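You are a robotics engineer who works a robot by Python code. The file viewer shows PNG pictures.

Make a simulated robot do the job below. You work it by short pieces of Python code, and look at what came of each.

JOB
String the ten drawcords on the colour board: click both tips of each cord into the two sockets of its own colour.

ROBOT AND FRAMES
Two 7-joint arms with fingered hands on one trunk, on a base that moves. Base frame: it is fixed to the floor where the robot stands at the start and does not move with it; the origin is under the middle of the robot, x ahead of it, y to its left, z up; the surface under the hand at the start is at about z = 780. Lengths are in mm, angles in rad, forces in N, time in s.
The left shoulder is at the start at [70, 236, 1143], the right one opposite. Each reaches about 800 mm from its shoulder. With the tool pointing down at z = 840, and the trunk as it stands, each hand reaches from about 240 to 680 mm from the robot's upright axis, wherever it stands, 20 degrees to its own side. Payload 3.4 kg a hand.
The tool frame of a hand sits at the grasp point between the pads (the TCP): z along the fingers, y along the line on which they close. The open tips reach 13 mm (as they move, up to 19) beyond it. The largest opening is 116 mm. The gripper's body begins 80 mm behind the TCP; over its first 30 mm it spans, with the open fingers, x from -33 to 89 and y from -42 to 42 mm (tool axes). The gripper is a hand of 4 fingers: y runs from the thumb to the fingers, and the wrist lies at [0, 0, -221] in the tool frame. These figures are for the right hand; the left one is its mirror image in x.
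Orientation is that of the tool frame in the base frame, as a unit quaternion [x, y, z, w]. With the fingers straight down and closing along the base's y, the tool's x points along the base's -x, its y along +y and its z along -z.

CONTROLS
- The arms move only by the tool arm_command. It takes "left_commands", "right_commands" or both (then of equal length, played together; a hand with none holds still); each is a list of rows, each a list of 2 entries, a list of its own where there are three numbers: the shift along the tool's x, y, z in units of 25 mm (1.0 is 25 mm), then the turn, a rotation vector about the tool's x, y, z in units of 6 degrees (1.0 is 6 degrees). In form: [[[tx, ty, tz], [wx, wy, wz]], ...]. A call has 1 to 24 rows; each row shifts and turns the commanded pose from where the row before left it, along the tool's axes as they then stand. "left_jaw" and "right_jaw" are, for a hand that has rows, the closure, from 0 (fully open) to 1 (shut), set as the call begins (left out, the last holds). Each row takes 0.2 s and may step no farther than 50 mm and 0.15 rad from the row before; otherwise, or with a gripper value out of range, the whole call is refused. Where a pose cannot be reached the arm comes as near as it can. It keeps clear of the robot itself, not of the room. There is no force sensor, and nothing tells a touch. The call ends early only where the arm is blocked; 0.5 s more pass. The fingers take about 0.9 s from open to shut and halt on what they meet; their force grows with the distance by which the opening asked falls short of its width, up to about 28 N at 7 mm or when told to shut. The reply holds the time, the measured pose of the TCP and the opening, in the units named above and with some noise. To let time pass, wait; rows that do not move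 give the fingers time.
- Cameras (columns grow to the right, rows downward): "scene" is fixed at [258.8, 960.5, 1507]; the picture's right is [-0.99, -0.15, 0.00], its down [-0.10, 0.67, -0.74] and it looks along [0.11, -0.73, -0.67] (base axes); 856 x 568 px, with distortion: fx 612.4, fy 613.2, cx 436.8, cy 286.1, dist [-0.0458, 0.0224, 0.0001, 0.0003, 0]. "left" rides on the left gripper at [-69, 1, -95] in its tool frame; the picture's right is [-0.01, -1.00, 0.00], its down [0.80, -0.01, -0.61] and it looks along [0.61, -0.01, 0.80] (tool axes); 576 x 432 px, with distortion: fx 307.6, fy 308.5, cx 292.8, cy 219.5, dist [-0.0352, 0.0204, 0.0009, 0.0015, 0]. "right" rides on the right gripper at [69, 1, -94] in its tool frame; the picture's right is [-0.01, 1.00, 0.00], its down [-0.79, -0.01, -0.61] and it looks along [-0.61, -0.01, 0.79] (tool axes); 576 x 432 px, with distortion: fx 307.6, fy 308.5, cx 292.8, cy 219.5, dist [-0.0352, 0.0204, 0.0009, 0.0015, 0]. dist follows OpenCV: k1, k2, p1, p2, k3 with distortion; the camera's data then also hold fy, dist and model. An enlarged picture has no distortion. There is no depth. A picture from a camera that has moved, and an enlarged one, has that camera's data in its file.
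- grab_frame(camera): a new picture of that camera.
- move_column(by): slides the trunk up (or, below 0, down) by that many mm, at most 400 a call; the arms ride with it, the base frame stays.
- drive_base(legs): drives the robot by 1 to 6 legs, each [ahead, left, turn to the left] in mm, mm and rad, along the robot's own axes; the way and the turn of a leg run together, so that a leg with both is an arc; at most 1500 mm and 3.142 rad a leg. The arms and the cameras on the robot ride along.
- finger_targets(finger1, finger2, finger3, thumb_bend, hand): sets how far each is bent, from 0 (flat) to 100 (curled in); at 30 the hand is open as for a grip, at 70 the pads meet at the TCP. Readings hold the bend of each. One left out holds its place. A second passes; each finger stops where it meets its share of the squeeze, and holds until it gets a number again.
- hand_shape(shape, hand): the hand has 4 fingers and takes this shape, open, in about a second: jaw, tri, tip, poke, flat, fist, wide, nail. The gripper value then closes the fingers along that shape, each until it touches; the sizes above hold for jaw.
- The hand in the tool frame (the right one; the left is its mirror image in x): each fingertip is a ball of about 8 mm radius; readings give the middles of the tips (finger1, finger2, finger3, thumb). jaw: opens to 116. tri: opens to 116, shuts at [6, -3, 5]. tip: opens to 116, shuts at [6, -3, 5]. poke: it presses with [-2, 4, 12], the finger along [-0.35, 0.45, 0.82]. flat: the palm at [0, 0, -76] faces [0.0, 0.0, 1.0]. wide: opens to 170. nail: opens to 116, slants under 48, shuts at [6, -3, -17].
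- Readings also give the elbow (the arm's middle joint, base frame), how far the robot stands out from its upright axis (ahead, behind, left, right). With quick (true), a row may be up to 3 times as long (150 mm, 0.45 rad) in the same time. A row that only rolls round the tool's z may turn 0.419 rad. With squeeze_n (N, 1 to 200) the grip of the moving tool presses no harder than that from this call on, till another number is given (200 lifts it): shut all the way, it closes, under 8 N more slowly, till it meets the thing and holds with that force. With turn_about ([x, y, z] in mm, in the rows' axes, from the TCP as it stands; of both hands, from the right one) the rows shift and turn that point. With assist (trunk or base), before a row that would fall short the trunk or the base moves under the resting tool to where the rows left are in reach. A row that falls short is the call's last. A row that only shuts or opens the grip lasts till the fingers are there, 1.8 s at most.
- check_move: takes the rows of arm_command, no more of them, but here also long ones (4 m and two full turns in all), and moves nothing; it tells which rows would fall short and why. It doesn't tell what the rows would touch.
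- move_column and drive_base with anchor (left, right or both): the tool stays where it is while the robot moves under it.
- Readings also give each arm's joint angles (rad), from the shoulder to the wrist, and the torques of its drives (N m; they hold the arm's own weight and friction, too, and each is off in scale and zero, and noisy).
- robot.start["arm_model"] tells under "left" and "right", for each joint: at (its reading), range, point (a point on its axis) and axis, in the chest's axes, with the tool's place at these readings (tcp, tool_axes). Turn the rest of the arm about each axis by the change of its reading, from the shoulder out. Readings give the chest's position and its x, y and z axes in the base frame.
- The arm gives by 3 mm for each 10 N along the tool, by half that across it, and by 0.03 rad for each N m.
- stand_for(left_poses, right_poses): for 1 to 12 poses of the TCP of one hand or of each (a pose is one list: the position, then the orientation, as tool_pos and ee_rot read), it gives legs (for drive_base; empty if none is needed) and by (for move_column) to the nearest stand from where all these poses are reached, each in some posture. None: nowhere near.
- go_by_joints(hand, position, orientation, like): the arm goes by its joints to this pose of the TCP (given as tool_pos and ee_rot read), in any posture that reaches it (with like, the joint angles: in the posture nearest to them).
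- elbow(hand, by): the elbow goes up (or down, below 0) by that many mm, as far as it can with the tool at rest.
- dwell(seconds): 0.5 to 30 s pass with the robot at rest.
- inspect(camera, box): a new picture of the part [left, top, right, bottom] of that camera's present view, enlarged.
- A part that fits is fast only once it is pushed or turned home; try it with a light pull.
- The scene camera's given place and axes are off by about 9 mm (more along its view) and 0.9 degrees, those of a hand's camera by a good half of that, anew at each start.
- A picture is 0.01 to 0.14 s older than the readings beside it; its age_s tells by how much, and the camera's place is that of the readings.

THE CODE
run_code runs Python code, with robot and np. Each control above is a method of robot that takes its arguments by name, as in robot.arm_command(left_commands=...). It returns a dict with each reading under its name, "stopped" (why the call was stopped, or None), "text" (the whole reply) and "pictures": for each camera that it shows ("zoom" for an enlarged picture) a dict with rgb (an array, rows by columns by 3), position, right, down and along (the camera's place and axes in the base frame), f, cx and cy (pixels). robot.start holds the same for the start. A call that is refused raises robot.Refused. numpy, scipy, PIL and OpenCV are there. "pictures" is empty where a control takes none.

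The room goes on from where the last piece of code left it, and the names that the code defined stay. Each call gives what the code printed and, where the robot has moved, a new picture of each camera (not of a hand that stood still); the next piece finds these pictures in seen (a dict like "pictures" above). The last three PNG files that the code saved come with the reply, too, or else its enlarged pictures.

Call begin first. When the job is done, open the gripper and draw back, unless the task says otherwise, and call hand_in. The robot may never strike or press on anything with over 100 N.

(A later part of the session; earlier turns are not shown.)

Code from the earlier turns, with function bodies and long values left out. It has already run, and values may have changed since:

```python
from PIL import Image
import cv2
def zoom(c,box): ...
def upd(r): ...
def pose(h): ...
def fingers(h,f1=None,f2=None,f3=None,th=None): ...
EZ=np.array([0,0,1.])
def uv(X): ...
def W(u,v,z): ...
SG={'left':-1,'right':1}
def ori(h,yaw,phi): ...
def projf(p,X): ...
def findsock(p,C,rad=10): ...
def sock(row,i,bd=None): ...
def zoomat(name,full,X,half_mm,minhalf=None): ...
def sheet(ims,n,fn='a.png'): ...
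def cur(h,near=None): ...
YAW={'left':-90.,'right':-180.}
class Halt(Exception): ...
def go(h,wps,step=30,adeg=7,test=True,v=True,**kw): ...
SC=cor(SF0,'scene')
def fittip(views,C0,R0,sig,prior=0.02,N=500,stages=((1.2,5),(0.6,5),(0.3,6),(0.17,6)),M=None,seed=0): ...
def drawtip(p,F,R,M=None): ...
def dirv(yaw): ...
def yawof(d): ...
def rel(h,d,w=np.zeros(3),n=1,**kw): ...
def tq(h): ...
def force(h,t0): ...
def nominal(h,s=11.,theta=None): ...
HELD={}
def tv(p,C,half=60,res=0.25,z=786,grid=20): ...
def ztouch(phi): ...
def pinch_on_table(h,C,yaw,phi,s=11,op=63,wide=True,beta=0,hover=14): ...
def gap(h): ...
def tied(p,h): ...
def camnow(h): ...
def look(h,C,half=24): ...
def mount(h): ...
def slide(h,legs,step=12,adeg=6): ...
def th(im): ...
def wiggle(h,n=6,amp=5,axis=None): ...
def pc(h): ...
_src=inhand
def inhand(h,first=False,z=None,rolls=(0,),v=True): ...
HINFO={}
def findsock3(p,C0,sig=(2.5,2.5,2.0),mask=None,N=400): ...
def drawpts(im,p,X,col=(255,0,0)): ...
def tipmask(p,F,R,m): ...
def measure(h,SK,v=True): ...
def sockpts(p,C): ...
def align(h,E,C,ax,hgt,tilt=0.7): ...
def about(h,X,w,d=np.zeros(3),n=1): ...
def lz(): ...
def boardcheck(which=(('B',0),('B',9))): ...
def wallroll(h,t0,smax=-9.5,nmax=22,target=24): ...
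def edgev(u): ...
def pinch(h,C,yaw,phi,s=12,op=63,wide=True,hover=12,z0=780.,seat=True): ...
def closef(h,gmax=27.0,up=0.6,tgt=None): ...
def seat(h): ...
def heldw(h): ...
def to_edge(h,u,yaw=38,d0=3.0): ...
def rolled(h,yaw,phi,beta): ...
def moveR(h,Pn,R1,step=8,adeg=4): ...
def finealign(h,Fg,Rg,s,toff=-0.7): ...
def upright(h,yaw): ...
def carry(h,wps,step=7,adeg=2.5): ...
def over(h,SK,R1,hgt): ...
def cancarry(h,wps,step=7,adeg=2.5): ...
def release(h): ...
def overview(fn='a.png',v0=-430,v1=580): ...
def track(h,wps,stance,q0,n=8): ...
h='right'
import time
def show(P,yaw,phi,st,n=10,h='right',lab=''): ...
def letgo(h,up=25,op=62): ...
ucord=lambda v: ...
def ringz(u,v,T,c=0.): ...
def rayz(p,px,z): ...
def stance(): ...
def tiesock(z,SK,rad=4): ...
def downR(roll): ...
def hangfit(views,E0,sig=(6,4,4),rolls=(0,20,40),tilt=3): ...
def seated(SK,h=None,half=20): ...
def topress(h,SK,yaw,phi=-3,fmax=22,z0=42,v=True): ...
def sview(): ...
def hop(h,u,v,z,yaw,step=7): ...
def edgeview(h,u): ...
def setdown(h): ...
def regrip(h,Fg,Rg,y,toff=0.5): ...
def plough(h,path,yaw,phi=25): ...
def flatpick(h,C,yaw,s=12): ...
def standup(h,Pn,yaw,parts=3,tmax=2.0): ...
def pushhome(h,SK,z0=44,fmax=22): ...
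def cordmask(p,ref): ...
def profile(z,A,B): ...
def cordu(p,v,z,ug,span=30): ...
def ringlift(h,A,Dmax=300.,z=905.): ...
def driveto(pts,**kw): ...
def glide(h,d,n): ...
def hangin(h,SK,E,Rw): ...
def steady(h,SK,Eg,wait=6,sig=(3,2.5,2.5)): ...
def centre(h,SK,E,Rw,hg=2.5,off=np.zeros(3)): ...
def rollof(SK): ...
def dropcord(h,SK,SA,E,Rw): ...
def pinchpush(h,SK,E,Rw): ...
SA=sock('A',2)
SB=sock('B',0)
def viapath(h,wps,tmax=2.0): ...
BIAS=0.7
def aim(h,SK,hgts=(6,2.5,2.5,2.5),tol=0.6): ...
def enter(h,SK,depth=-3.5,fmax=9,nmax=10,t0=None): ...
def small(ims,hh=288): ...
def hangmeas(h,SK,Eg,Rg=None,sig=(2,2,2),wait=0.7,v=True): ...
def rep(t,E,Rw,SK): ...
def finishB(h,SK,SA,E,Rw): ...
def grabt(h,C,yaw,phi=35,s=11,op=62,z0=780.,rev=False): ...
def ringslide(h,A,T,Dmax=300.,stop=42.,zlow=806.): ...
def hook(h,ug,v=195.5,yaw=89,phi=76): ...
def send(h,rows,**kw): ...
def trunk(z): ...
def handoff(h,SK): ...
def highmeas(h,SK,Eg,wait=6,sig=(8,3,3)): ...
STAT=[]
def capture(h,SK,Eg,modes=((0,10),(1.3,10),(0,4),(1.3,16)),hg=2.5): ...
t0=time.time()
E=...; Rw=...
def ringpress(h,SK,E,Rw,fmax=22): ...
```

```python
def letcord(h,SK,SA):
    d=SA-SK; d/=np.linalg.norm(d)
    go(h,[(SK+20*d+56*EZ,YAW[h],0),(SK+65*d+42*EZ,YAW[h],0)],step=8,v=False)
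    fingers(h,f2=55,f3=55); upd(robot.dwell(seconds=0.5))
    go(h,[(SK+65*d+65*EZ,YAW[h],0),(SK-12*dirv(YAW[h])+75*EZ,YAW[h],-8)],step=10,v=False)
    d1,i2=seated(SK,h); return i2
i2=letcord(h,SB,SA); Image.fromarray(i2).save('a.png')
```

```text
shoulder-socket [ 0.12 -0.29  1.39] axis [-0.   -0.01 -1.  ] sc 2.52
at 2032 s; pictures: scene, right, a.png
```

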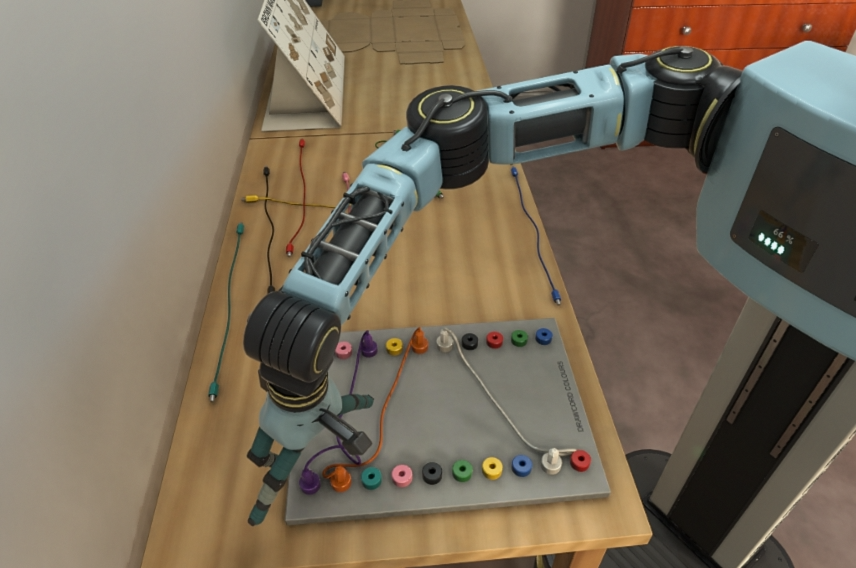

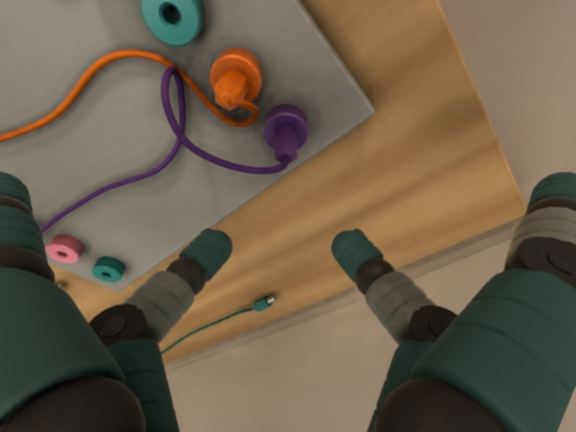

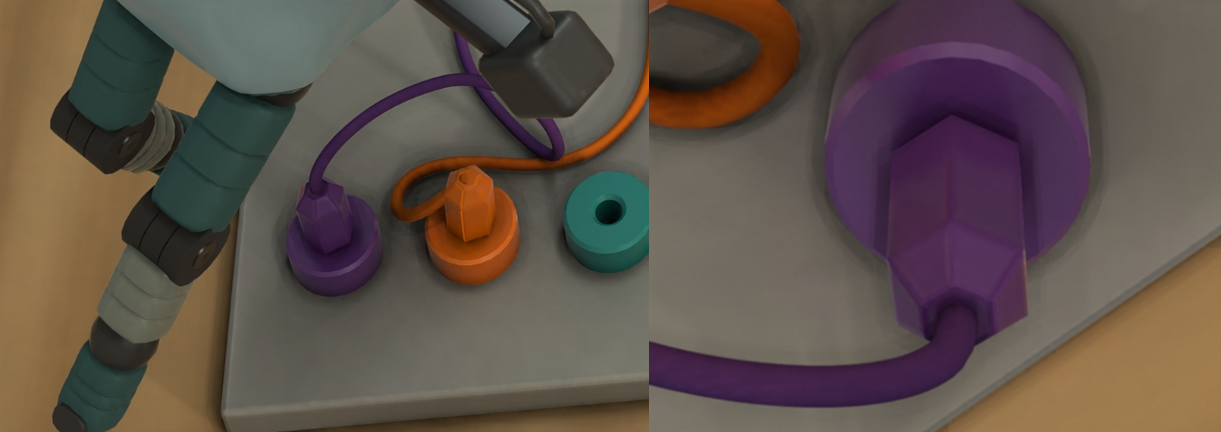

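```python
def plan_up(h,Pn,SK,yaws):
    y0=cur(h,YAW[h])[1]
    for yw in yaws:
        R1=upright(h,yw); Pu=Pn+(846-Pn[2])*EZ
        tail=[(Pn,R1),(Pu,R1),(over(h,SK,R1,22),R1),(over(h,SK,R1,-6),R1)]
        for via in ([(min(y0,yw),20)],[(y0,5)],[(45,60),(45,5)],[(20,60),(20,5)],[]):
            if cancarry(h,[(Pn,ori(h,*v_)) for v_ in via]+tail).startswith('every'): print(' way',via,yw); return via,yw
    raise Halt('no way')
def first(h,SK,Pn,yaws):
    "held flat tip -> over the socket -> into its mouth"
    via,yw=plan_up(h,Pn,SK,yaws)
    im=viapath(h,[(Pn,ori(h,*v_)) for v_ in via]+[(Pn,lambda:upright(h,yw))],tmax=3.2); YAW[h]=yw
    R1=upright(h,yw); Pu=Pn+(848-Pn[2])*EZ; Po=over(h,SK,R1,12); Pm=Po.copy(); Pm[2]=max(848,Po[2])
    carry(h,[(Pu,R1),(Pm,R1),(Po,R1)],step=7,adeg=2)
    e,im1=aim(h,SK)
    e,ax,ims=enter(h,SK,nmax=14)
    sheet(small([im,im1]+ims[-2:]),4)
    if not (e[2]<-2.5 and ax[2]<-0.99 and np.linalg.norm(e[:2])<1.8): raise Halt('not in')
def inhand(h,first=False,z=None,rolls=(0,),v=True):
    F,Rw,im=_src(h,first,z,rolls,False); Ft,Rt=HELD[h]; o=Rt.T@(pc(h)-Ft)
    t=(pc(h)-Ft)-Rt[:,0]*o[0]; up=np.cross(Rt[:,0],np.array([0,1.,0])); up*=np.sign(up[0]*SG[h])
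    HINFO.update(s=o[0],t=t@up,theta=np.degrees(np.arctan2(Rt[2,0],SG[h]*Rt[0,0])),side=np.degrees(np.arcsin(Rt[1,0])),roll=np.degrees(np.arcsin(Rt[1,2])),gap=gap(h))
    if v: print(' held:',' '.join('%s %.1f'%(k,HINFO[k]) for k in ('s','t','theta','roll','gap')))
    return F,Rw,im
go(h,[(SB+W(-20,-30,120),130,5),(W(430,330,930),100,30)],v=False)
driveto([(-45,380,0),(-150,300)])
SA=sock('A',9); SB=sock('B',7)
go(h,[(W(222,110,850),90,55),(W(216,125,835),90,70)])
im=flatpick(h,W(214,148,786),90); Image.fromarray(im).save('b.png')
first(h,SA,W(265,130,814),(45,135,165))
```

```text
base -47 379 -0 pinch [325.07  80.07 928.74] q [ 1.24  1.71 -1.41  2.23  1.87 -1.01  0.77]
 base -152 298 -0 pinch [219.93   0.79 930.74] q [ 1.24  1.71 -1.41  2.23  1.87 -1.01  0.78]
right pinch [217.18 124.77 833.4 ] err [ 1.18 -0.23 -1.6 ] yaw 89.7 phi 70.2 q [ 0.83  1.29 -1.52  1.76  2.79 -0.91 -0.5 ] elb [  -3. -194. 1109.]
 tip front [215.65 155.96 785.03] yaw 90.3 pitch -0.8 roll -0.3 score 4.79
 tip front [215.49 157.71 784.99] yaw 90.4 pitch -0.5 roll -0.4 score 4.99
 press 5 [215.44 144.94 785.71] [-1.61  0.55 -7.92]
 fine [-1.   -0.93] closed [-19.2  21.2   7.  -19.  -14.1   6.4] [ 0.12  1.62 -3.43]
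 press 3 [214.31 144.37 785.51] [ -0.42   2.33 -11.62]
 closed 1 [-18.9  14.    7.2 -19.3 -11.6   5.8]
 press 3 [214.8  144.5  785.41] [  0.28   1.45 -11.63]
 held: s -10.8 t 0.5 theta 79.8 roll -0.4 gap 25.6
 way [(45, 20)] 45
 at [265.03 128.95 813.11] q [ 0.77  1.02 -1.18  2.11  0.98 -1.16  1.83] gap 25.6
 held: s -10.8 t 1.0 theta 79.6 roll -2.1 gap 25.6
 at [263.83 131.94 813.95] q [ 1.    0.6  -1.31  1.7   1.11 -1.73  1.83] gap 25.6
 held: s -9.0 t -1.0 theta 84.1 roll -5.4 gap 25.6
 at [260.62 247.62 838.03] q [ 1.04  0.31 -1.32  1.62  1.08 -1.76  2.  ] gap 25.6
 pin-hole [ 2.03  0.76 11.49] axis [-0.01  0.   -1.  ] t -1.5 s -8.5 gap 25.6
 pin-hole [ 0.04 -0.4   6.21] axis [-0.   -0.01 -1.  ] t -1.5 s -8.4 gap 25.6
 pin-hole [-3.53 -1.95  3.05] axis [-0.1  -0.05 -0.99] t -0.1 s -8.3 gap 25.6
 pin-hole [2.59 2.55 3.09] axis [ 0.07  0.04 -1.  ] t -1.5 s -8.4 gap 25.6
 pin-hole [ 0.19 -0.71  2.08] axis [ 0.03  0.01 -1.  ] fz 0.0 t -1.4 s -8.5 roll -5 gap 25.6
 pin-hole [-0.21 -0.21 -0.  ] axis [ 0.09  0.09 -0.99] fz -1.2 t 0.3 s -9.5 roll -10 gap 25.6
 pin-hole [ 0.44  0.4  -0.67] axis [ 0.1   0.09 -0.99] fz -0.3 t 0.7 s -9.9 roll -11 gap 25.6
 pin-hole [ 0.3   0.39 -1.4 ] axis [ 0.03  0.04 -1.  ] fz -0.5 t 1.7 s -10.3 roll -11 gap 25.6
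 pin-hole [ 0.32  0.46 -1.94] axis [ 0.03  0.03 -1.  ] fz -2.7 t 1.6 s -9.9 roll -12 gap 24.1
 pin-hole [ 0.39  0.49 -2.88] axis [ 0.04  0.01 -1.  ] fz -3.2 t 1.9 s -10.4 roll -13 gap 23.6
 pin-hole [ 0.29  0.51 -2.94] axis [ 0.02 -0.01 -1.  ] fz -3.8 t 1.8 s -9.8 roll -13 gap 23.6
 pin-hole [ 0.35  0.55 -2.9 ] axis [ 0.01 -0.01 -1.  ] fz -3.8 t 1.6 s -9.4 roll -14 gap 23.6
 pin-hole [-0.57 -0.17 -4.12] axis [ 0.01 -0.02 -1.  ] fz -5.1 t 2.4 s -9.5 roll -13 gap 23.6
at 2082 s; pictures: scene, right, left, b.png, a.png
```

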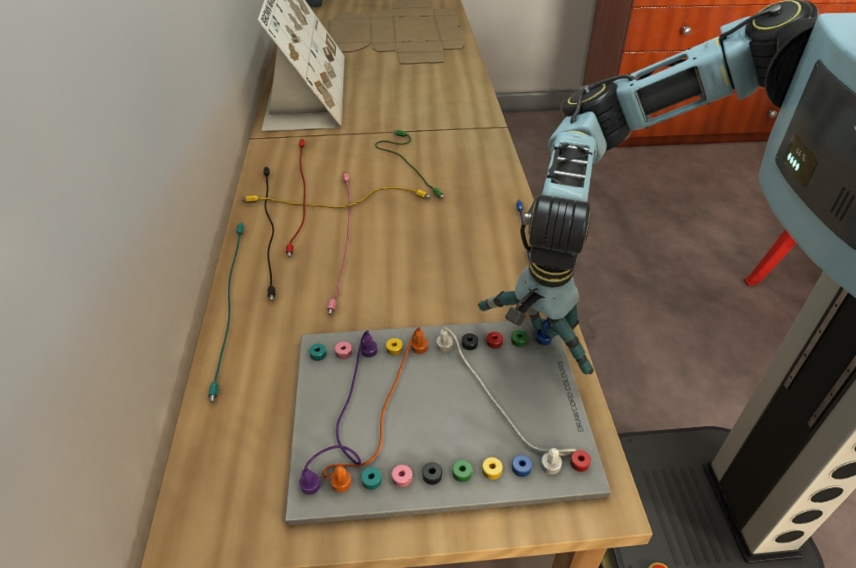

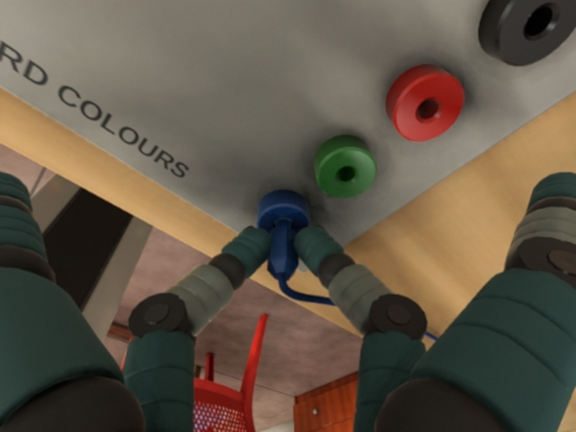

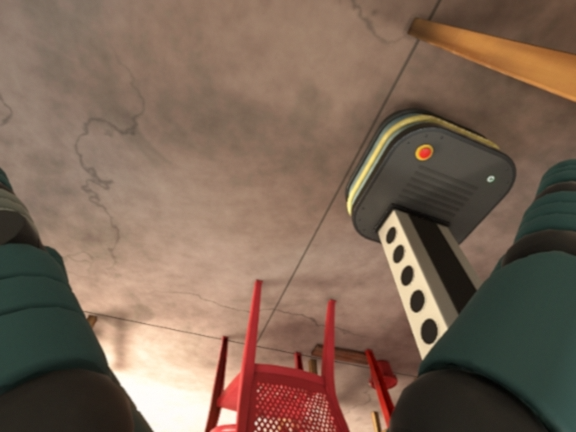

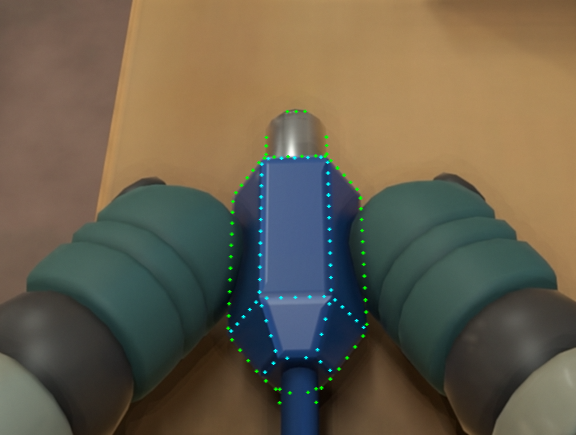

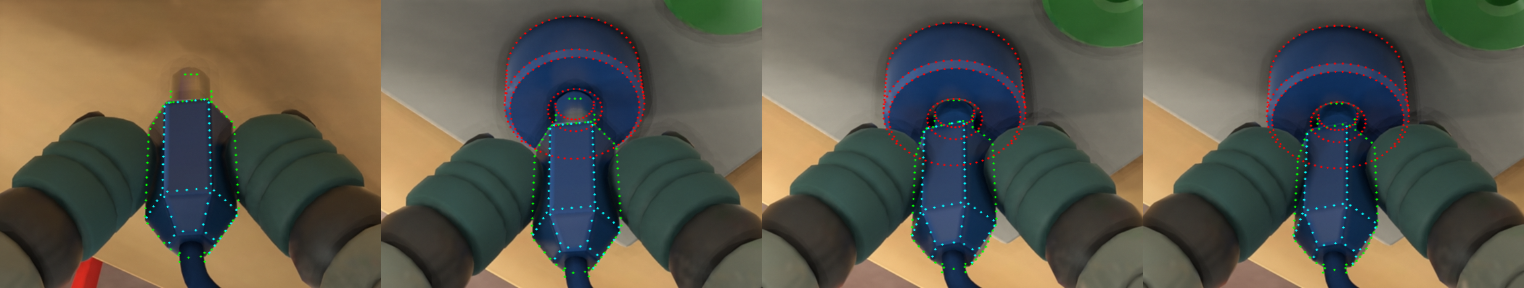

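```python
def aim(h,SK,hgts=(6,2.5,2.5,2.5),tol=0.6):
    "centre the held pin over the hole"
    a=dirv(cur(h,YAW[h])[1]); bias=BIAS*a+0.9*EZ
    for k,hg in enumerate(hgts):
        old=HELD[h]; E,C,ax,im=measure(h,SK,v=False)
        if k>=2:
            P,R=pose(h); E0=P+R@(old[0]+10*old[1][:,0])
            if np.linalg.norm(E-E0)>1.5: print('  fit jumped %.1f, kept the old one'%np.linalg.norm(E-E0)); HELD[h]=old; E=E0; ax=R@old[1][:,0]
        e=E-C-bias
        print(' pin-hole',uv(e),'axis',uv(ax)[:2],'t %.1f s %.1f gap %.1f'%(HINFO['t'],HINFO['s'],gap(h)))
        if gap(h)<20: raise Halt('lost')
        if k>=2 and np.linalg.norm(e[:2])<tol: break
        align(h,E-bias,C,ax,hg,tilt=0.7 if k<2 else 0)
    return e,im
def homeA(h,SK):
    fingers(h,f2=63,f3=63)
    log,i1=pushhome(h,SK,z0=42)
    d1,i2=seated(SK,h)
    go(h,[(SK+W(0,-20,90),YAW[h],0),(SK+W(0,-95,70),88,45)],v=False)
    return [i1,i2[:,-576:]]
ims=homeA(h,SA)
ims+=hook(h,250)
sheet(small(ims),5)
z=zoomat('scene',SC,W(230,-110,784),60); Image.fromarray(tv(z,W(230,-110,784),60,0.4,784)).save('b.png')
```

```text
press 39.9/1 40.2/1 37.6/5 37.8/6 34.7/5 33.1/5 31.9/6 30.2/9 32.0/12 31.2/19 33.6/20 30.4/25 gap 10.6
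 shoulder-socket [-0.17 -0.19  0.03] axis [-0.03 -0.   -1.  ] sc 4.12
 cord at u 256.0 contrast 72
 press 6 [255.66 192.58 786.38] [-1.01 -0.33 -7.1 ]
 at [257.79 192.78 787.58] [-2.19 -0.26  1.24]
 closed 4 [-18.8   1.8   0.9 -18.9 -21.4   6.7]
 gap 23.2
 gap 11.0
at 2119 s; pictures: scene, right, a.png, b.png
```

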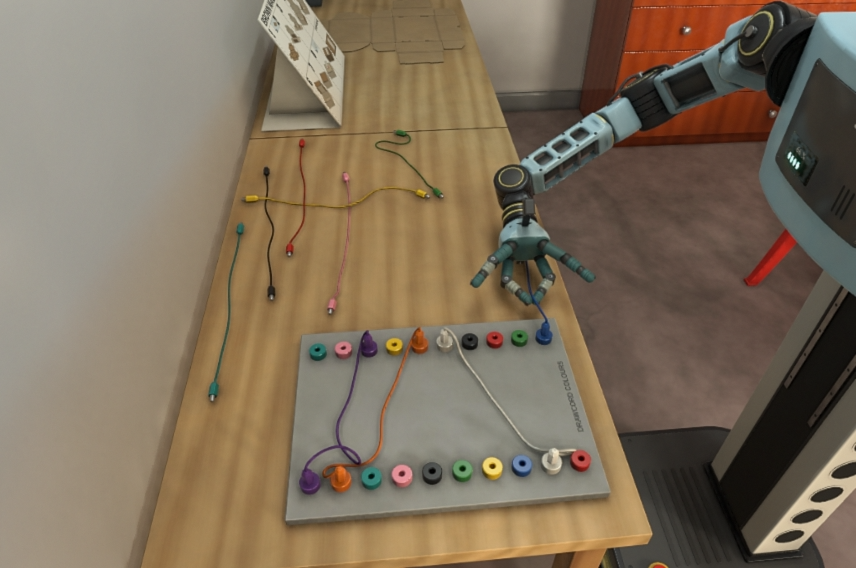

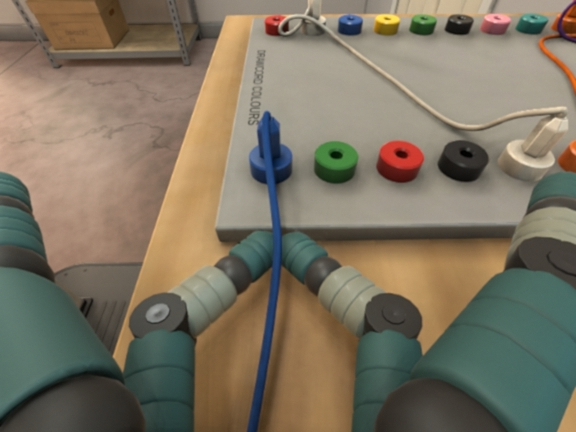

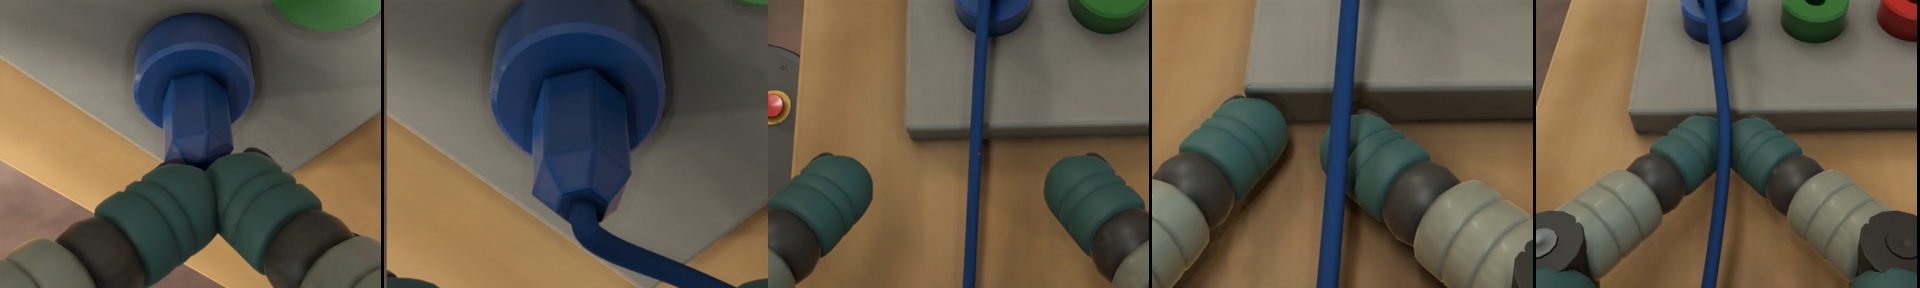

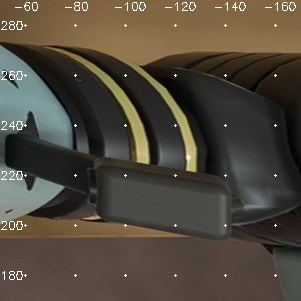

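```python
T=rayz(SC,(521,212),786); print(uv(T))
ims=ringslide(h,SA,T)
ims.append(ringlift(h,SA))
Image.fromarray(np.hstack(small(ims))).save('b.png')
go(h,[(W(280,70,960),95,15),(W(305,170,1000),120,10),(W(310,230,1005),150,5)],step=12,adeg=4,v=False)
driveto([(-125,450)])
go(h,[(W(335,420,960),180,3),(SB+7*dirv(195)+W(0,0,106),195,0)],step=6,adeg=3)
E,Rw=capture(h,SB,SB+26*EZ,modes=((0,4),(0,4),(0,3),(0,8)))
```

```text
[230.2  -96.19 786.  ]
 gaps 11.0 11.0 L 344
right pinch [234.13 -42.34 904.29] err [-0.3  -0.8  -0.71] yaw 84.7 phi 14.8 q [ 0.72  1.53 -0.86  2.07  1.69 -1.3   0.58] elb [ -47. -208. 1166.]
 base -122 452 -0 pinch [ 336.94  379.7  1004.4 ] q [ 1.46  0.46 -1.29  1.69  1.58 -1.8   0.17]
right pinch [328.36 465.9  913.07] err [-1.42  0.86  1.08] yaw 194.9 phi -0.2 q [ 1.35  0.26 -1.46  1.62  1.35 -1.63 -0.49] elb [ 211.  169. 1124.]
hang [-0.28 -0.57 26.53] axis [-0.01 -0.  ] roll 57 sc 4.62 t 2164.7
 off 0.0 n 4 roll 57 out [-2.18 -0.74 -0.45] axis [-0.04 -0.04] roll 39 sc 2.59 t 2181.9
 off 0.0 n 4 roll 0 out [ 2.35 -4.09 -0.71] axis [ 0.06 -0.04] roll 12 sc 2.80 t 2207.3
 off 0.0 n 3 roll 9 out [ 2.81 -2.01 -0.5 ] axis [0.09 0.01] roll 1 sc 2.55 t 2238.7
 off 0.0 n 8 roll 9 out [-0.3   3.67 -0.17] axis [ 0.01 -0.  ] roll 11 sc 2.57 t 2259.2
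Traceback (most recent call last):
  File "code171", line 8, in <module>
    E,Rw=capture(h,SB,SB+26*EZ,modes=((0,4),(0,4),(0,3),(0,8)))
         ~~~~~~~^^^^^^^^^^^^^^^^^^^^^^^^^^^^^^^^^^^^^^^^^^^^^^^
  File "code166", line 25, in capture
    raise Halt('not captured')
Halt: not captured
at 2263 s; pictures: scene, right, left, b.png, a.png
```

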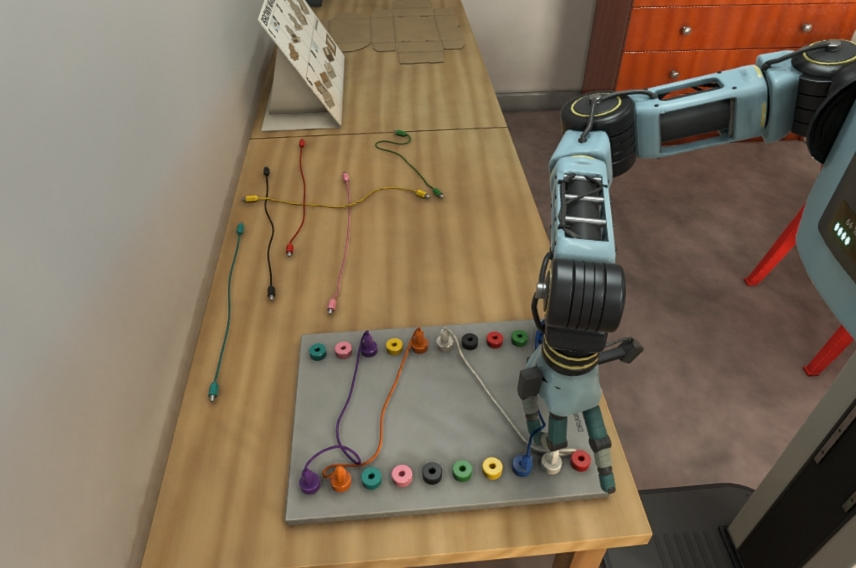

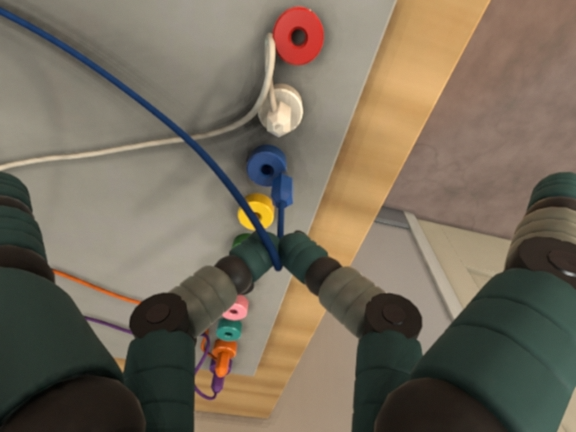

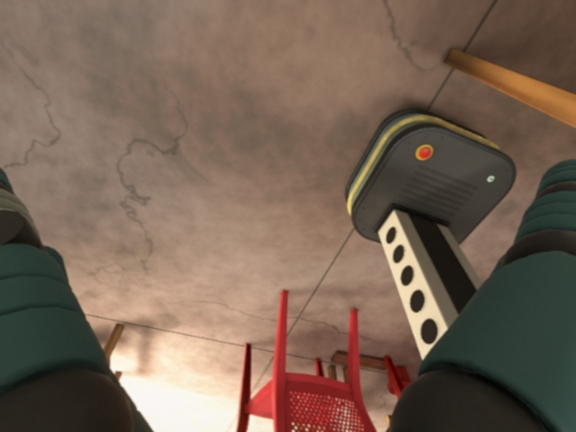

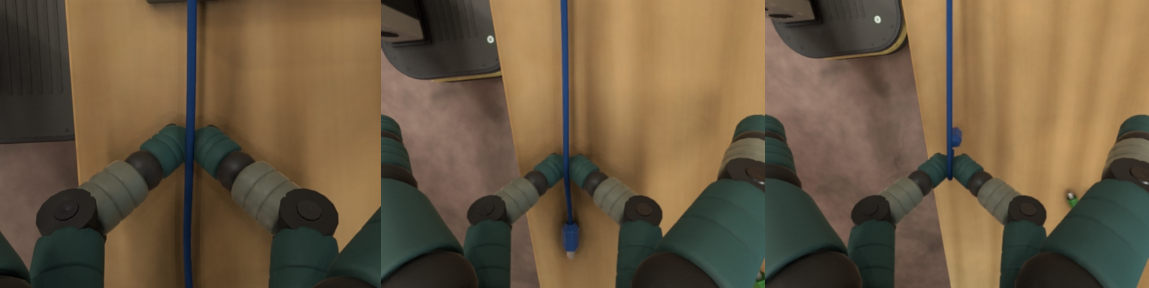

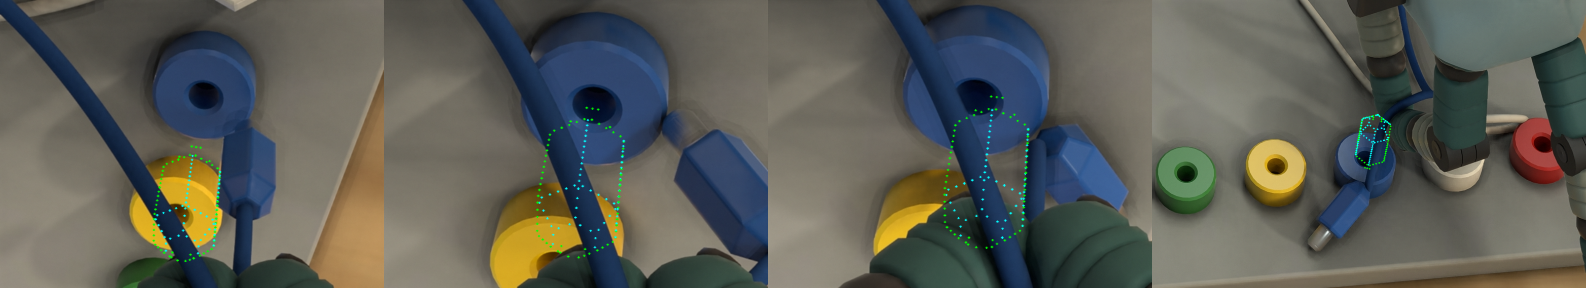

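```python
print(uv(cur(h)[0]-SB))
def highmeas(h,SK,hang,wait=6,sig=(5,1.5,1.5),smin=0):
    upd(robot.dwell(seconds=wait)); prev=None
    for k in range(6):
        Eg=cur(h)[0]+hang; M=(Eg+SK)/2+12*EZ; hf=max(26,(Eg[2]-SK[2])/2+26)
        z=look(h,M,hf*0.85); Ph=cur(h)[0]; a1,o1,s1=tiesock(z,SK); a2,o2,s2=tiesock(zoomat('scene',SC,M,hf),SK,1.0)
        Ph=Ph-W(o1[0],o1[1],0)
        F,Rw,sc,mu=hangfit([a1,a2],Ph+hang,sig,tilt=0.7); E=F+10*Rw[:,0]; HINFO['sc']=sc
        im=np.hstack([cv2.resize(drawtip(a1,F,Rw),(384,288)),cv2.resize(drawtip(a2,F,Rw),(434,288))])
        if prev is not None and np.linalg.norm(E-prev)<0.9 and sc>smin and np.linalg.norm((E-Ph-hang)[:2])<5:
            E=(E+prev)/2; return E,Rw,E-Ph,im
        prev=E; upd(robot.dwell(seconds=0.75 if k%2==0 else 3))
    Image.fromarray(im).save('a.png'); raise Halt('not steady')
def capture(h,SK,modes=((0,4),(0,8),(0,4),(0,8)),hg=2.5,hang=None):
    yw=YAW[h]; hang=-7*dirv(yw)-80*EZ if hang is None else hang; s0=0
    for k,(off,n) in enumerate(modes):
        P=cur(h)[0]; d=SK+26*EZ-hang-P
        if np.linalg.norm(d)>3: glide(h,d,16)
        E,Rw,hang,im0=highmeas(h,SK,hang,wait=7,sig=(7,2,2) if k==0 else (4,1.2,1.2),smin=0.8*s0); s0=max(s0,HINFO['sc']); ro=yawof(Rw[:,1])%60
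        print(' hang',uv(hang),'sc %.2f'%HINFO['sc'])
        T=SK+off*dirv(225); glide(h,T+hg*EZ-E,14)
        for j in range(4):
            upd(robot.dwell(seconds=1.5)); z=look(h,SK+12*EZ,24); Ph=cur(h)[0]; a1,o1,s1=tiesock(z,SK)
            e=Ph-W(o1[0],o1[1],0)+hang-T
            if np.linalg.norm(e[:2])<0.6: break
            glide(h,-e*np.array([1,1,0]),6)
        upd(robot.dwell(seconds=1.0))
        i1=cv2.resize(drawtip(a1,T+e-10*Rw[:,0],Rw),(384,288))
        glide(h,-(e[2]+3.5)*EZ,n); glide(h,-5*EZ,4); upd(robot.dwell(seconds=0.5))
        a1,o1,s1=tiesock(look(h,SK+12*EZ,24),SK); a2,o2,s2=tiesock(zoomat('scene',SC,SK+12*EZ,26),SK,1.0); best=None
        for kk,r_ in enumerate((0,20,40)):
            o=fittip([a1,a2],SK+19.5*EZ,downR(r_),[0.5,1.2,1.2,10,3,3],prior=0.02,N=300,stages=((0.8,4),(0.4,5),(0.2,6)),seed=kk)
            if best is None or o[2]>best[2]: best=o
        F,Rw,sc,mu=best; E=F+10*Rw[:,0]; HINFO['sc']=sc
        ok=np.linalg.norm((E-SK)[:2])<1.5 and Rw[2,0]<-0.988 and sc>0.75*s0
        STAT.append((off,n,round(ro),ok)); rep(' off %.1f n %d roll %.0f %s'%(off,n,ro,'IN' if ok else 'out'),E,Rw,SK)
        sheet([np.hstack([im0[:,:384],i1,cv2.resize(drawtip(a1,F,Rw),(384,288)),cv2.resize(drawtip(a2,F,Rw),(434,288))])],1)
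        if ok: return E,Rw
    glide(h,34*EZ,16); raise Halt('not captured')
go(h,[(cur(h)[0]+15*EZ,195,0),(SB+7*dirv(195)+W(0,0,106),195,0)],step=4)
E,Rw=capture(h,SB)
```

```text
[-8.07 12.62 78.39]
right pinch [331.05 463.65 912.32] err [ 1.27 -1.39  0.33] yaw 195.1 phi -0.4 q [ 1.36  0.26 -1.47  1.62  1.36 -1.62 -0.5 ] elb [ 209.  168. 1127.]
 hang [  8.14   1.74 -77.95] sc 4.43
 off 0.0 n 4 roll 14 out [ 2.15 -1.24 -0.64] axis [-0.07  0.04] roll 17 sc 2.61 t 2286.2
 hang [  8.67   2.01 -80.27] sc 4.37
 off 0.0 n 8 roll 45 out [ 2.16  1.82 -0.28] axis [-0.01  0.05] roll 6 sc 2.42 t 2309.4
 hang [  8.71   1.94 -80.28] sc 4.56
 off 0.0 n 4 roll 0 out [-1.66  2.54 -0.59] axis [-0.01  0.03] roll 22 sc 2.59 t 2332.2
 hang [  8.85   1.96 -80.97] sc 4.48
 off 0.0 n 8 roll 1 out [ 2.64  3.64 -0.51] axis [-0.   -0.02] roll 11 sc 2.77 t 2360.9
Traceback (most recent call last):
  File "code172", line 41, in <module>
    E,Rw=capture(h,SB)
         ~~~~~~~^^^^^^
  File "code172", line 39, in capture
    glide(h,34*EZ,16); raise Halt('not captured')
                       ^^^^^^^^^^^^^^^^^^^^^^^^^^
Halt: not captured
at 2364 s; pictures: scene, right, a.png
```

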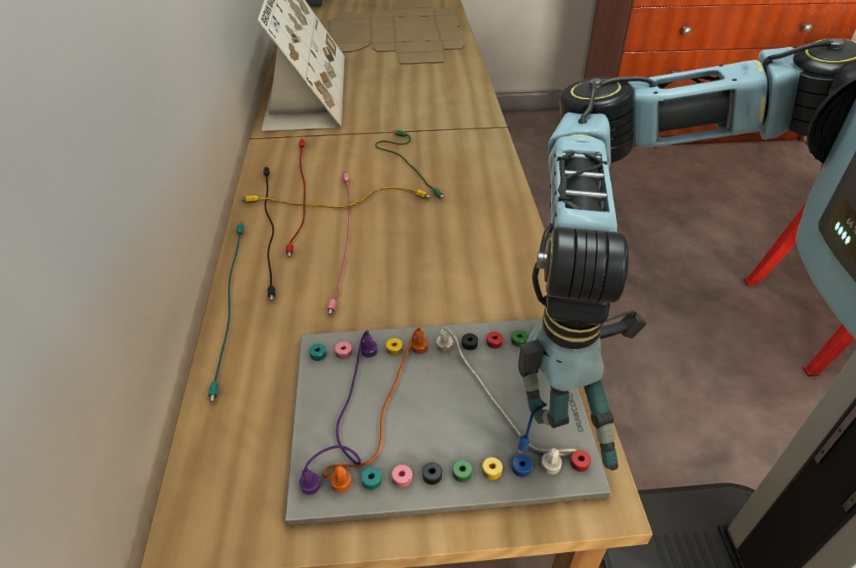

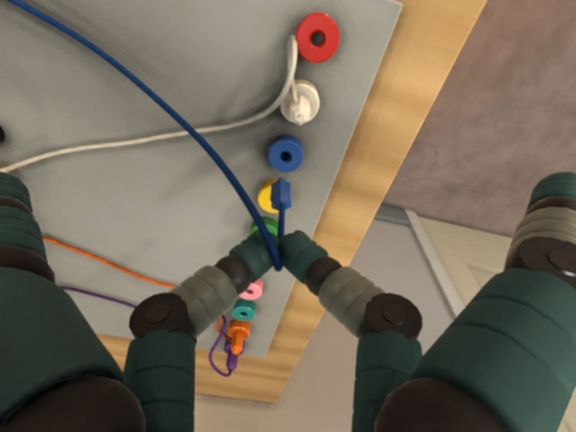

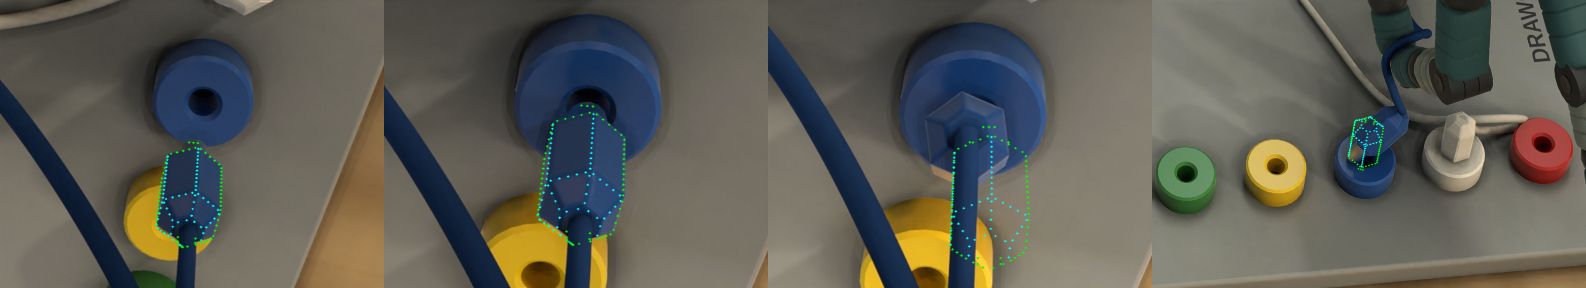

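```python
def settle2(h,X,wait=4.,lim=2.2):
    upd(robot.dwell(seconds=wait)); c=projf(camnow(h),X); box=[c[0]-40,c[1]-30,c[0]+40,c[1]+30]
    g=lambda: (lambda a:(a/a.mean()*100))(cv2.GaussianBlur(zoom(h,box)['rgb'],(0,0),3).astype(float))
    a=g()
    for k in range(6):
        upd(robot.dwell(seconds=0.75 if k%2==0 else 1.8)); b=g(); d=np.abs(a-b).mean(); a=b
        if d<lim: break
    return d
def capture(h,SK,tries=8,hg=3.0,hang=None):
    yw=YAW[h]; hang=-8*dirv(yw)-80*EZ if hang is None else hang; s0=0
    for k in range(tries):
        n=(8,4,14)[k%3]; off=(0,0,0,1.2)[k%4]; T=SK+off*dirv(90*k)
        if k%4==0:
            d=SK+26*EZ-hang-cur(h)[0]
            if np.linalg.norm(d)>3: glide(h,d,16)
            E,R0,hang,im0=highmeas(h,SK,hang,wait=7,sig=(7,2,2) if k==0 else (4,1.2,1.2),smin=0.8*s0); s0=max(s0,HINFO['sc'])
            print(' hang',uv(hang),'sc %.2f'%HINFO['sc']); glide(h,T+hg*EZ-E,14); w=1.
        else: glide(h,(8.5+hg)*EZ,8); w=4.
        for j in range(4):
            z=look(h,SK+6*EZ,24); Ph=cur(h)[0]; a1,o1,s1=tiesock(z,SK); e=Ph-W(o1[0],o1[1],0)+hang-T
            if np.linalg.norm(e[:2])<0.6: break
            glide(h,-e*np.array([1,1,0]),5)
        dd=settle2(h,SK+15*EZ,w)
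        a1,o1,s1=tiesock(look(h,SK+12*EZ,24),SK); i1=cv2.resize(drawtip(a1,T+e-10*R0[:,0],R0),(384,288))
        glide(h,-(e[2]+3.5)*EZ,n); glide(h,-5*EZ,4); upd(robot.dwell(seconds=0.5))
        a1,o1,s1=tiesock(look(h,SK+12*EZ,24),SK); a2,o2,s2=tiesock(zoomat('scene',SC,SK+12*EZ,26),SK,1.0); best=None
        for kk,r_ in enumerate((0,20,40)):
            o=fittip([a1,a2],SK+19.5*EZ,downR(r_),[0.5,1.2,1.2,10,3,3],prior=0.02,N=200,stages=((0.8,4),(0.4,4),(0.2,5)),seed=kk)
            if best is None or o[2]>best[2]: best=o
        F,Rw,sc,mu=best; E=F+10*Rw[:,0]; HINFO['sc']=sc
        ok=np.linalg.norm((E-SK)[:2])<1.5 and Rw[2,0]<-0.988 and sc>0.75*s0
        STAT.append((off,n,ok)); print(' try %d off %.1f n %d still %.1f %s sc %.2f'%(k,off,n,dd,'IN' if ok else 'out',sc))
        sheet([np.hstack([im0[:,:384],i1,cv2.resize(drawtip(a1,F,Rw),(384,288)),cv2.resize(drawtip(a2,F,Rw),(434,288))])],1)
        if ok: rep(' stands',E,Rw,SK); return E,Rw
    glide(h,34*EZ,16); raise Halt('not captured')
t0=time.time()
try: E,Rw=capture(h,SB,hang=W(8.8,2,-81))
finally: print(time.time()-t0)
```

```text
hang [  9.04   1.74 -81.38] sc 4.42
 try 0 off 0.0 n 8 still 1.7 out sc 2.59
 try 1 off 0.0 n 4 still 1.2 out sc 2.41
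 try 2 off 0.0 n 14 still 1.0 out sc 3.04
 try 3 off 1.2 n 8 still 0.8 out sc 3.11
 hang [  8.75   2.05 -82.96] sc 4.46
 try 4 off 0.0 n 4 still 0.8 out sc 3.23
 try 5 off 0.0 n 14 still 1.0 out sc 2.43
 try 6 off 0.0 n 8 still 1.2 out sc 2.44
 try 7 off 1.2 n 4 still 1.1 out sc 2.58
302.7562692165375
Traceback (most recent call last):
  File "code173", line 37, in <module>
    try: E,Rw=capture(h,SB,hang=W(8.8,2,-81))
              ~~~~~~~^^^^^^^^^^^^^^^^^^^^^^^^
  File "code173", line 35, in capture
    glide(h,34*EZ,16); raise Halt('not captured')
                       ^^^^^^^^^^^^^^^^^^^^^^^^^^
Halt: not captured
at 2490 s; pictures: scene, a.png
```

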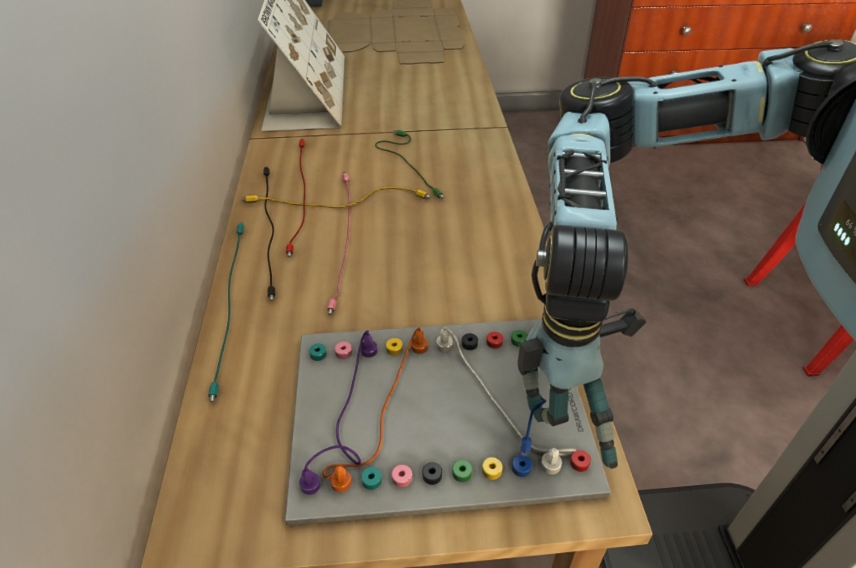

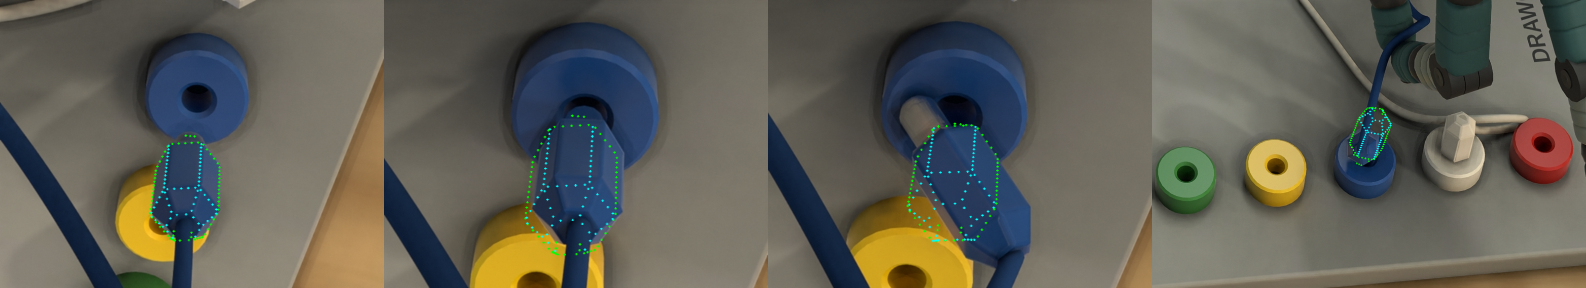

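```python
go(h,[(SB+8*dirv(108)+W(0,0,109),108,0)],step=6,adeg=3)
t0=time.time()
try: E,Rw=capture(h,SB,tries=4,hang=-8.5*dirv(108)-83*EZ)
finally: print(time.time()-t0)
```

```text
right pinch [334.33 473.17 914.95] err [ 0.27 -1.29 -0.04] yaw 107.8 phi -0.2 q [ 1.3   0.11 -1.38  1.44  1.28 -1.68  0.96] elb [ 210.  209. 1113.]
 hang [  2.27  -8.47 -84.94] sc 3.94
 try 0 off 0.0 n 8 still 2.0 out sc 2.38
 try 1 off 0.0 n 4 still 0.8 out sc 2.25
 try 2 off 0.0 n 14 still 1.3 out sc 2.35
 try 3 off 1.2 n 8 still 1.8 IN sc 4.15
 stands [-0.1   0.34 -0.11] axis [-0.03  0.06] roll 16 sc 4.15 t 2555.8
129.70802235603333
at 2556 s; pictures: scene, right, a.png
```

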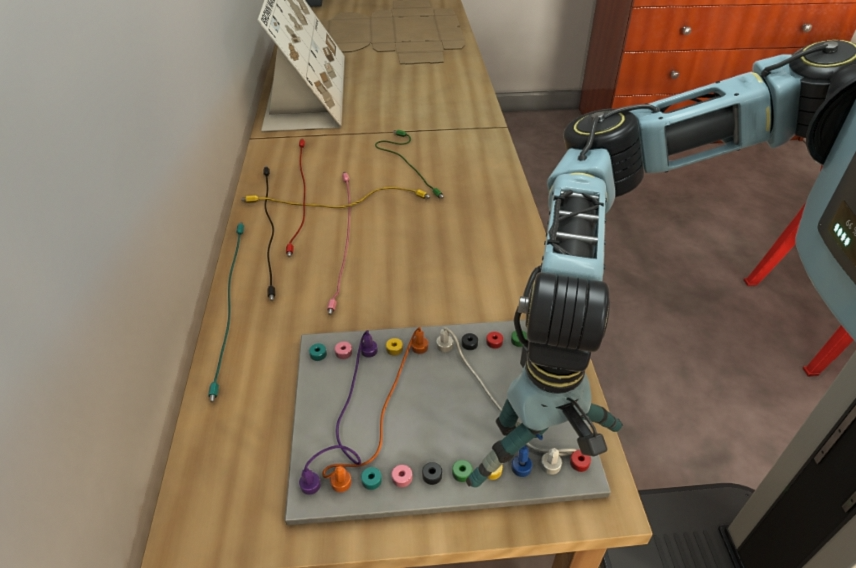

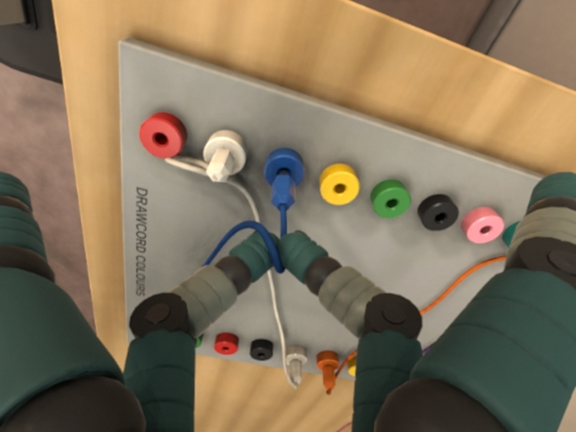

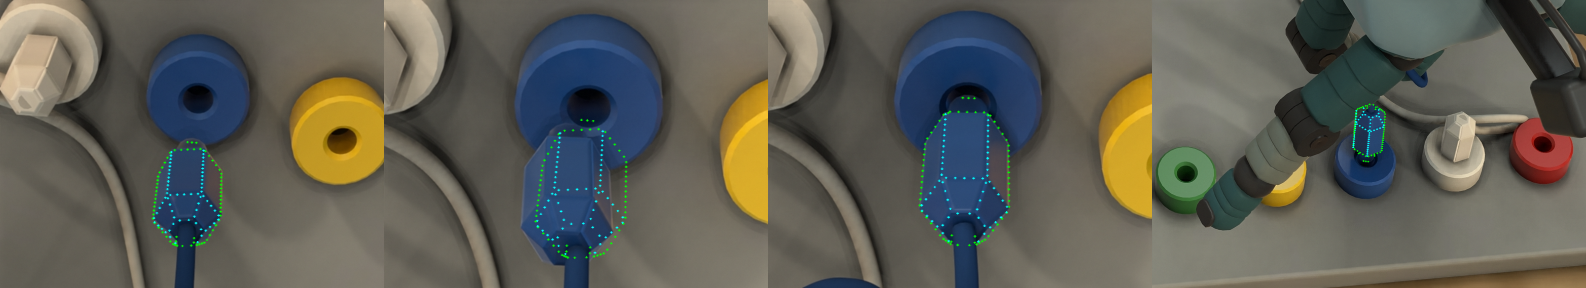

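```python
log=ringpress(h,SB,E,Rw)
if not 28<log[-1][0]<32: raise Halt('check')
i2=letcord(h,SB,SA); Image.fromarray(small([i2])[0]).save('b.png')
```

```text
press 44.4/0 42.6/0 41.3/1 39.0/3 38.2/3 36.5/5 36.1/5 34.4/5 34.7/9 31.8/7 31.3/8 31.3/11 30.5/13 29.4/15 29.8/19 30.4/22 gap 10.0
 shoulder-socket [0.41 0.05 0.52] axis [-0.05  0.   -1.  ] sc 3.73
at 2579 s; pictures: scene, right, a.png, b.png
```

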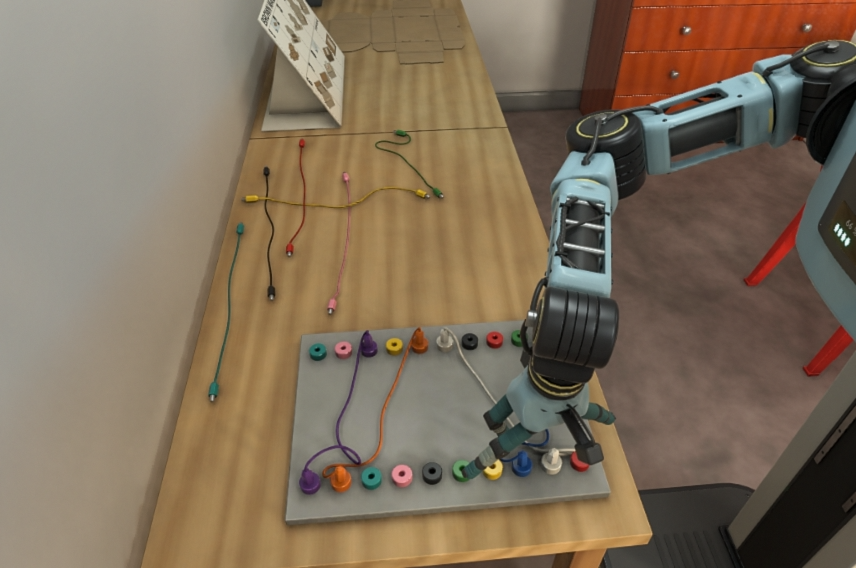

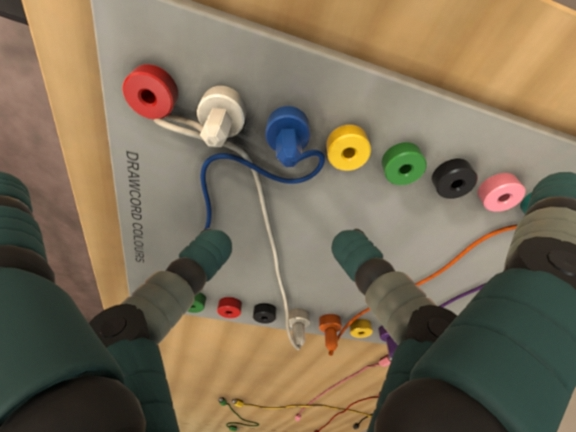

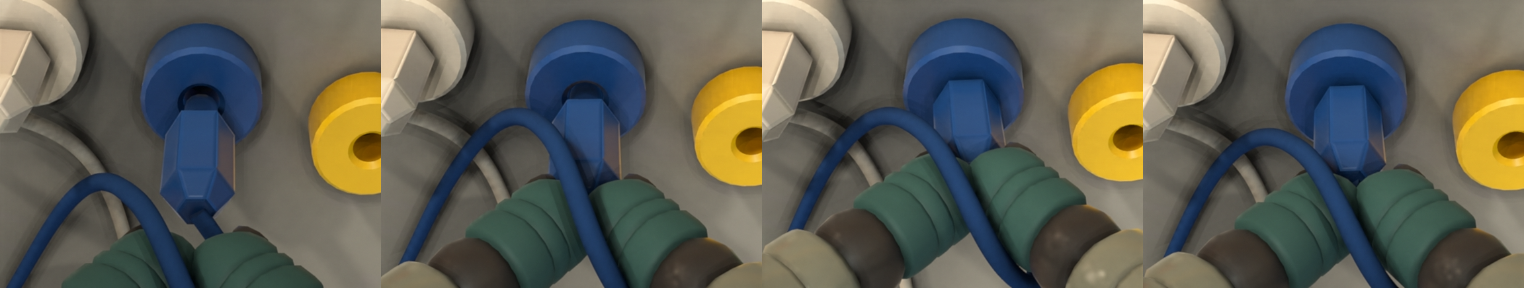

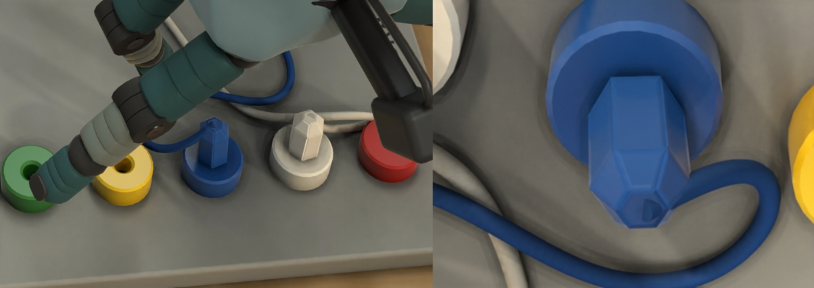

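```python
go(h,[(SB+W(0,-40,120),100,10),(W(340,300,920),100,30)],v=False)
driveto([(-110,250),(-40,100)])
go(h,[(W(400,-200,850),110,35)])
z=look(h,W(400,-175,786),50); Image.fromarray(tv(z,W(400,-175,786),50,0.25,786)).save('a.png')
```

```text
base -116 243 -0 pinch [350.79  99.17 920.41] q [ 1.    0.87 -1.01  1.75  1.68 -1.43  0.57]
 base -35 109 -0 pinch [427.42 -44.01 920.84] q [ 1.    0.87 -1.01  1.75  1.68 -1.43  0.57]
right pinch [ 399.97 -199.44  848.58] err [-0.03  0.56 -1.42] yaw 110.2 phi 35.1 q [ 0.78  1.11 -0.93  1.49  1.87 -1.51 -0.13] elb [ 144. -368. 1088.]
at 2587 s; pictures: scene, right, left, a.png
```

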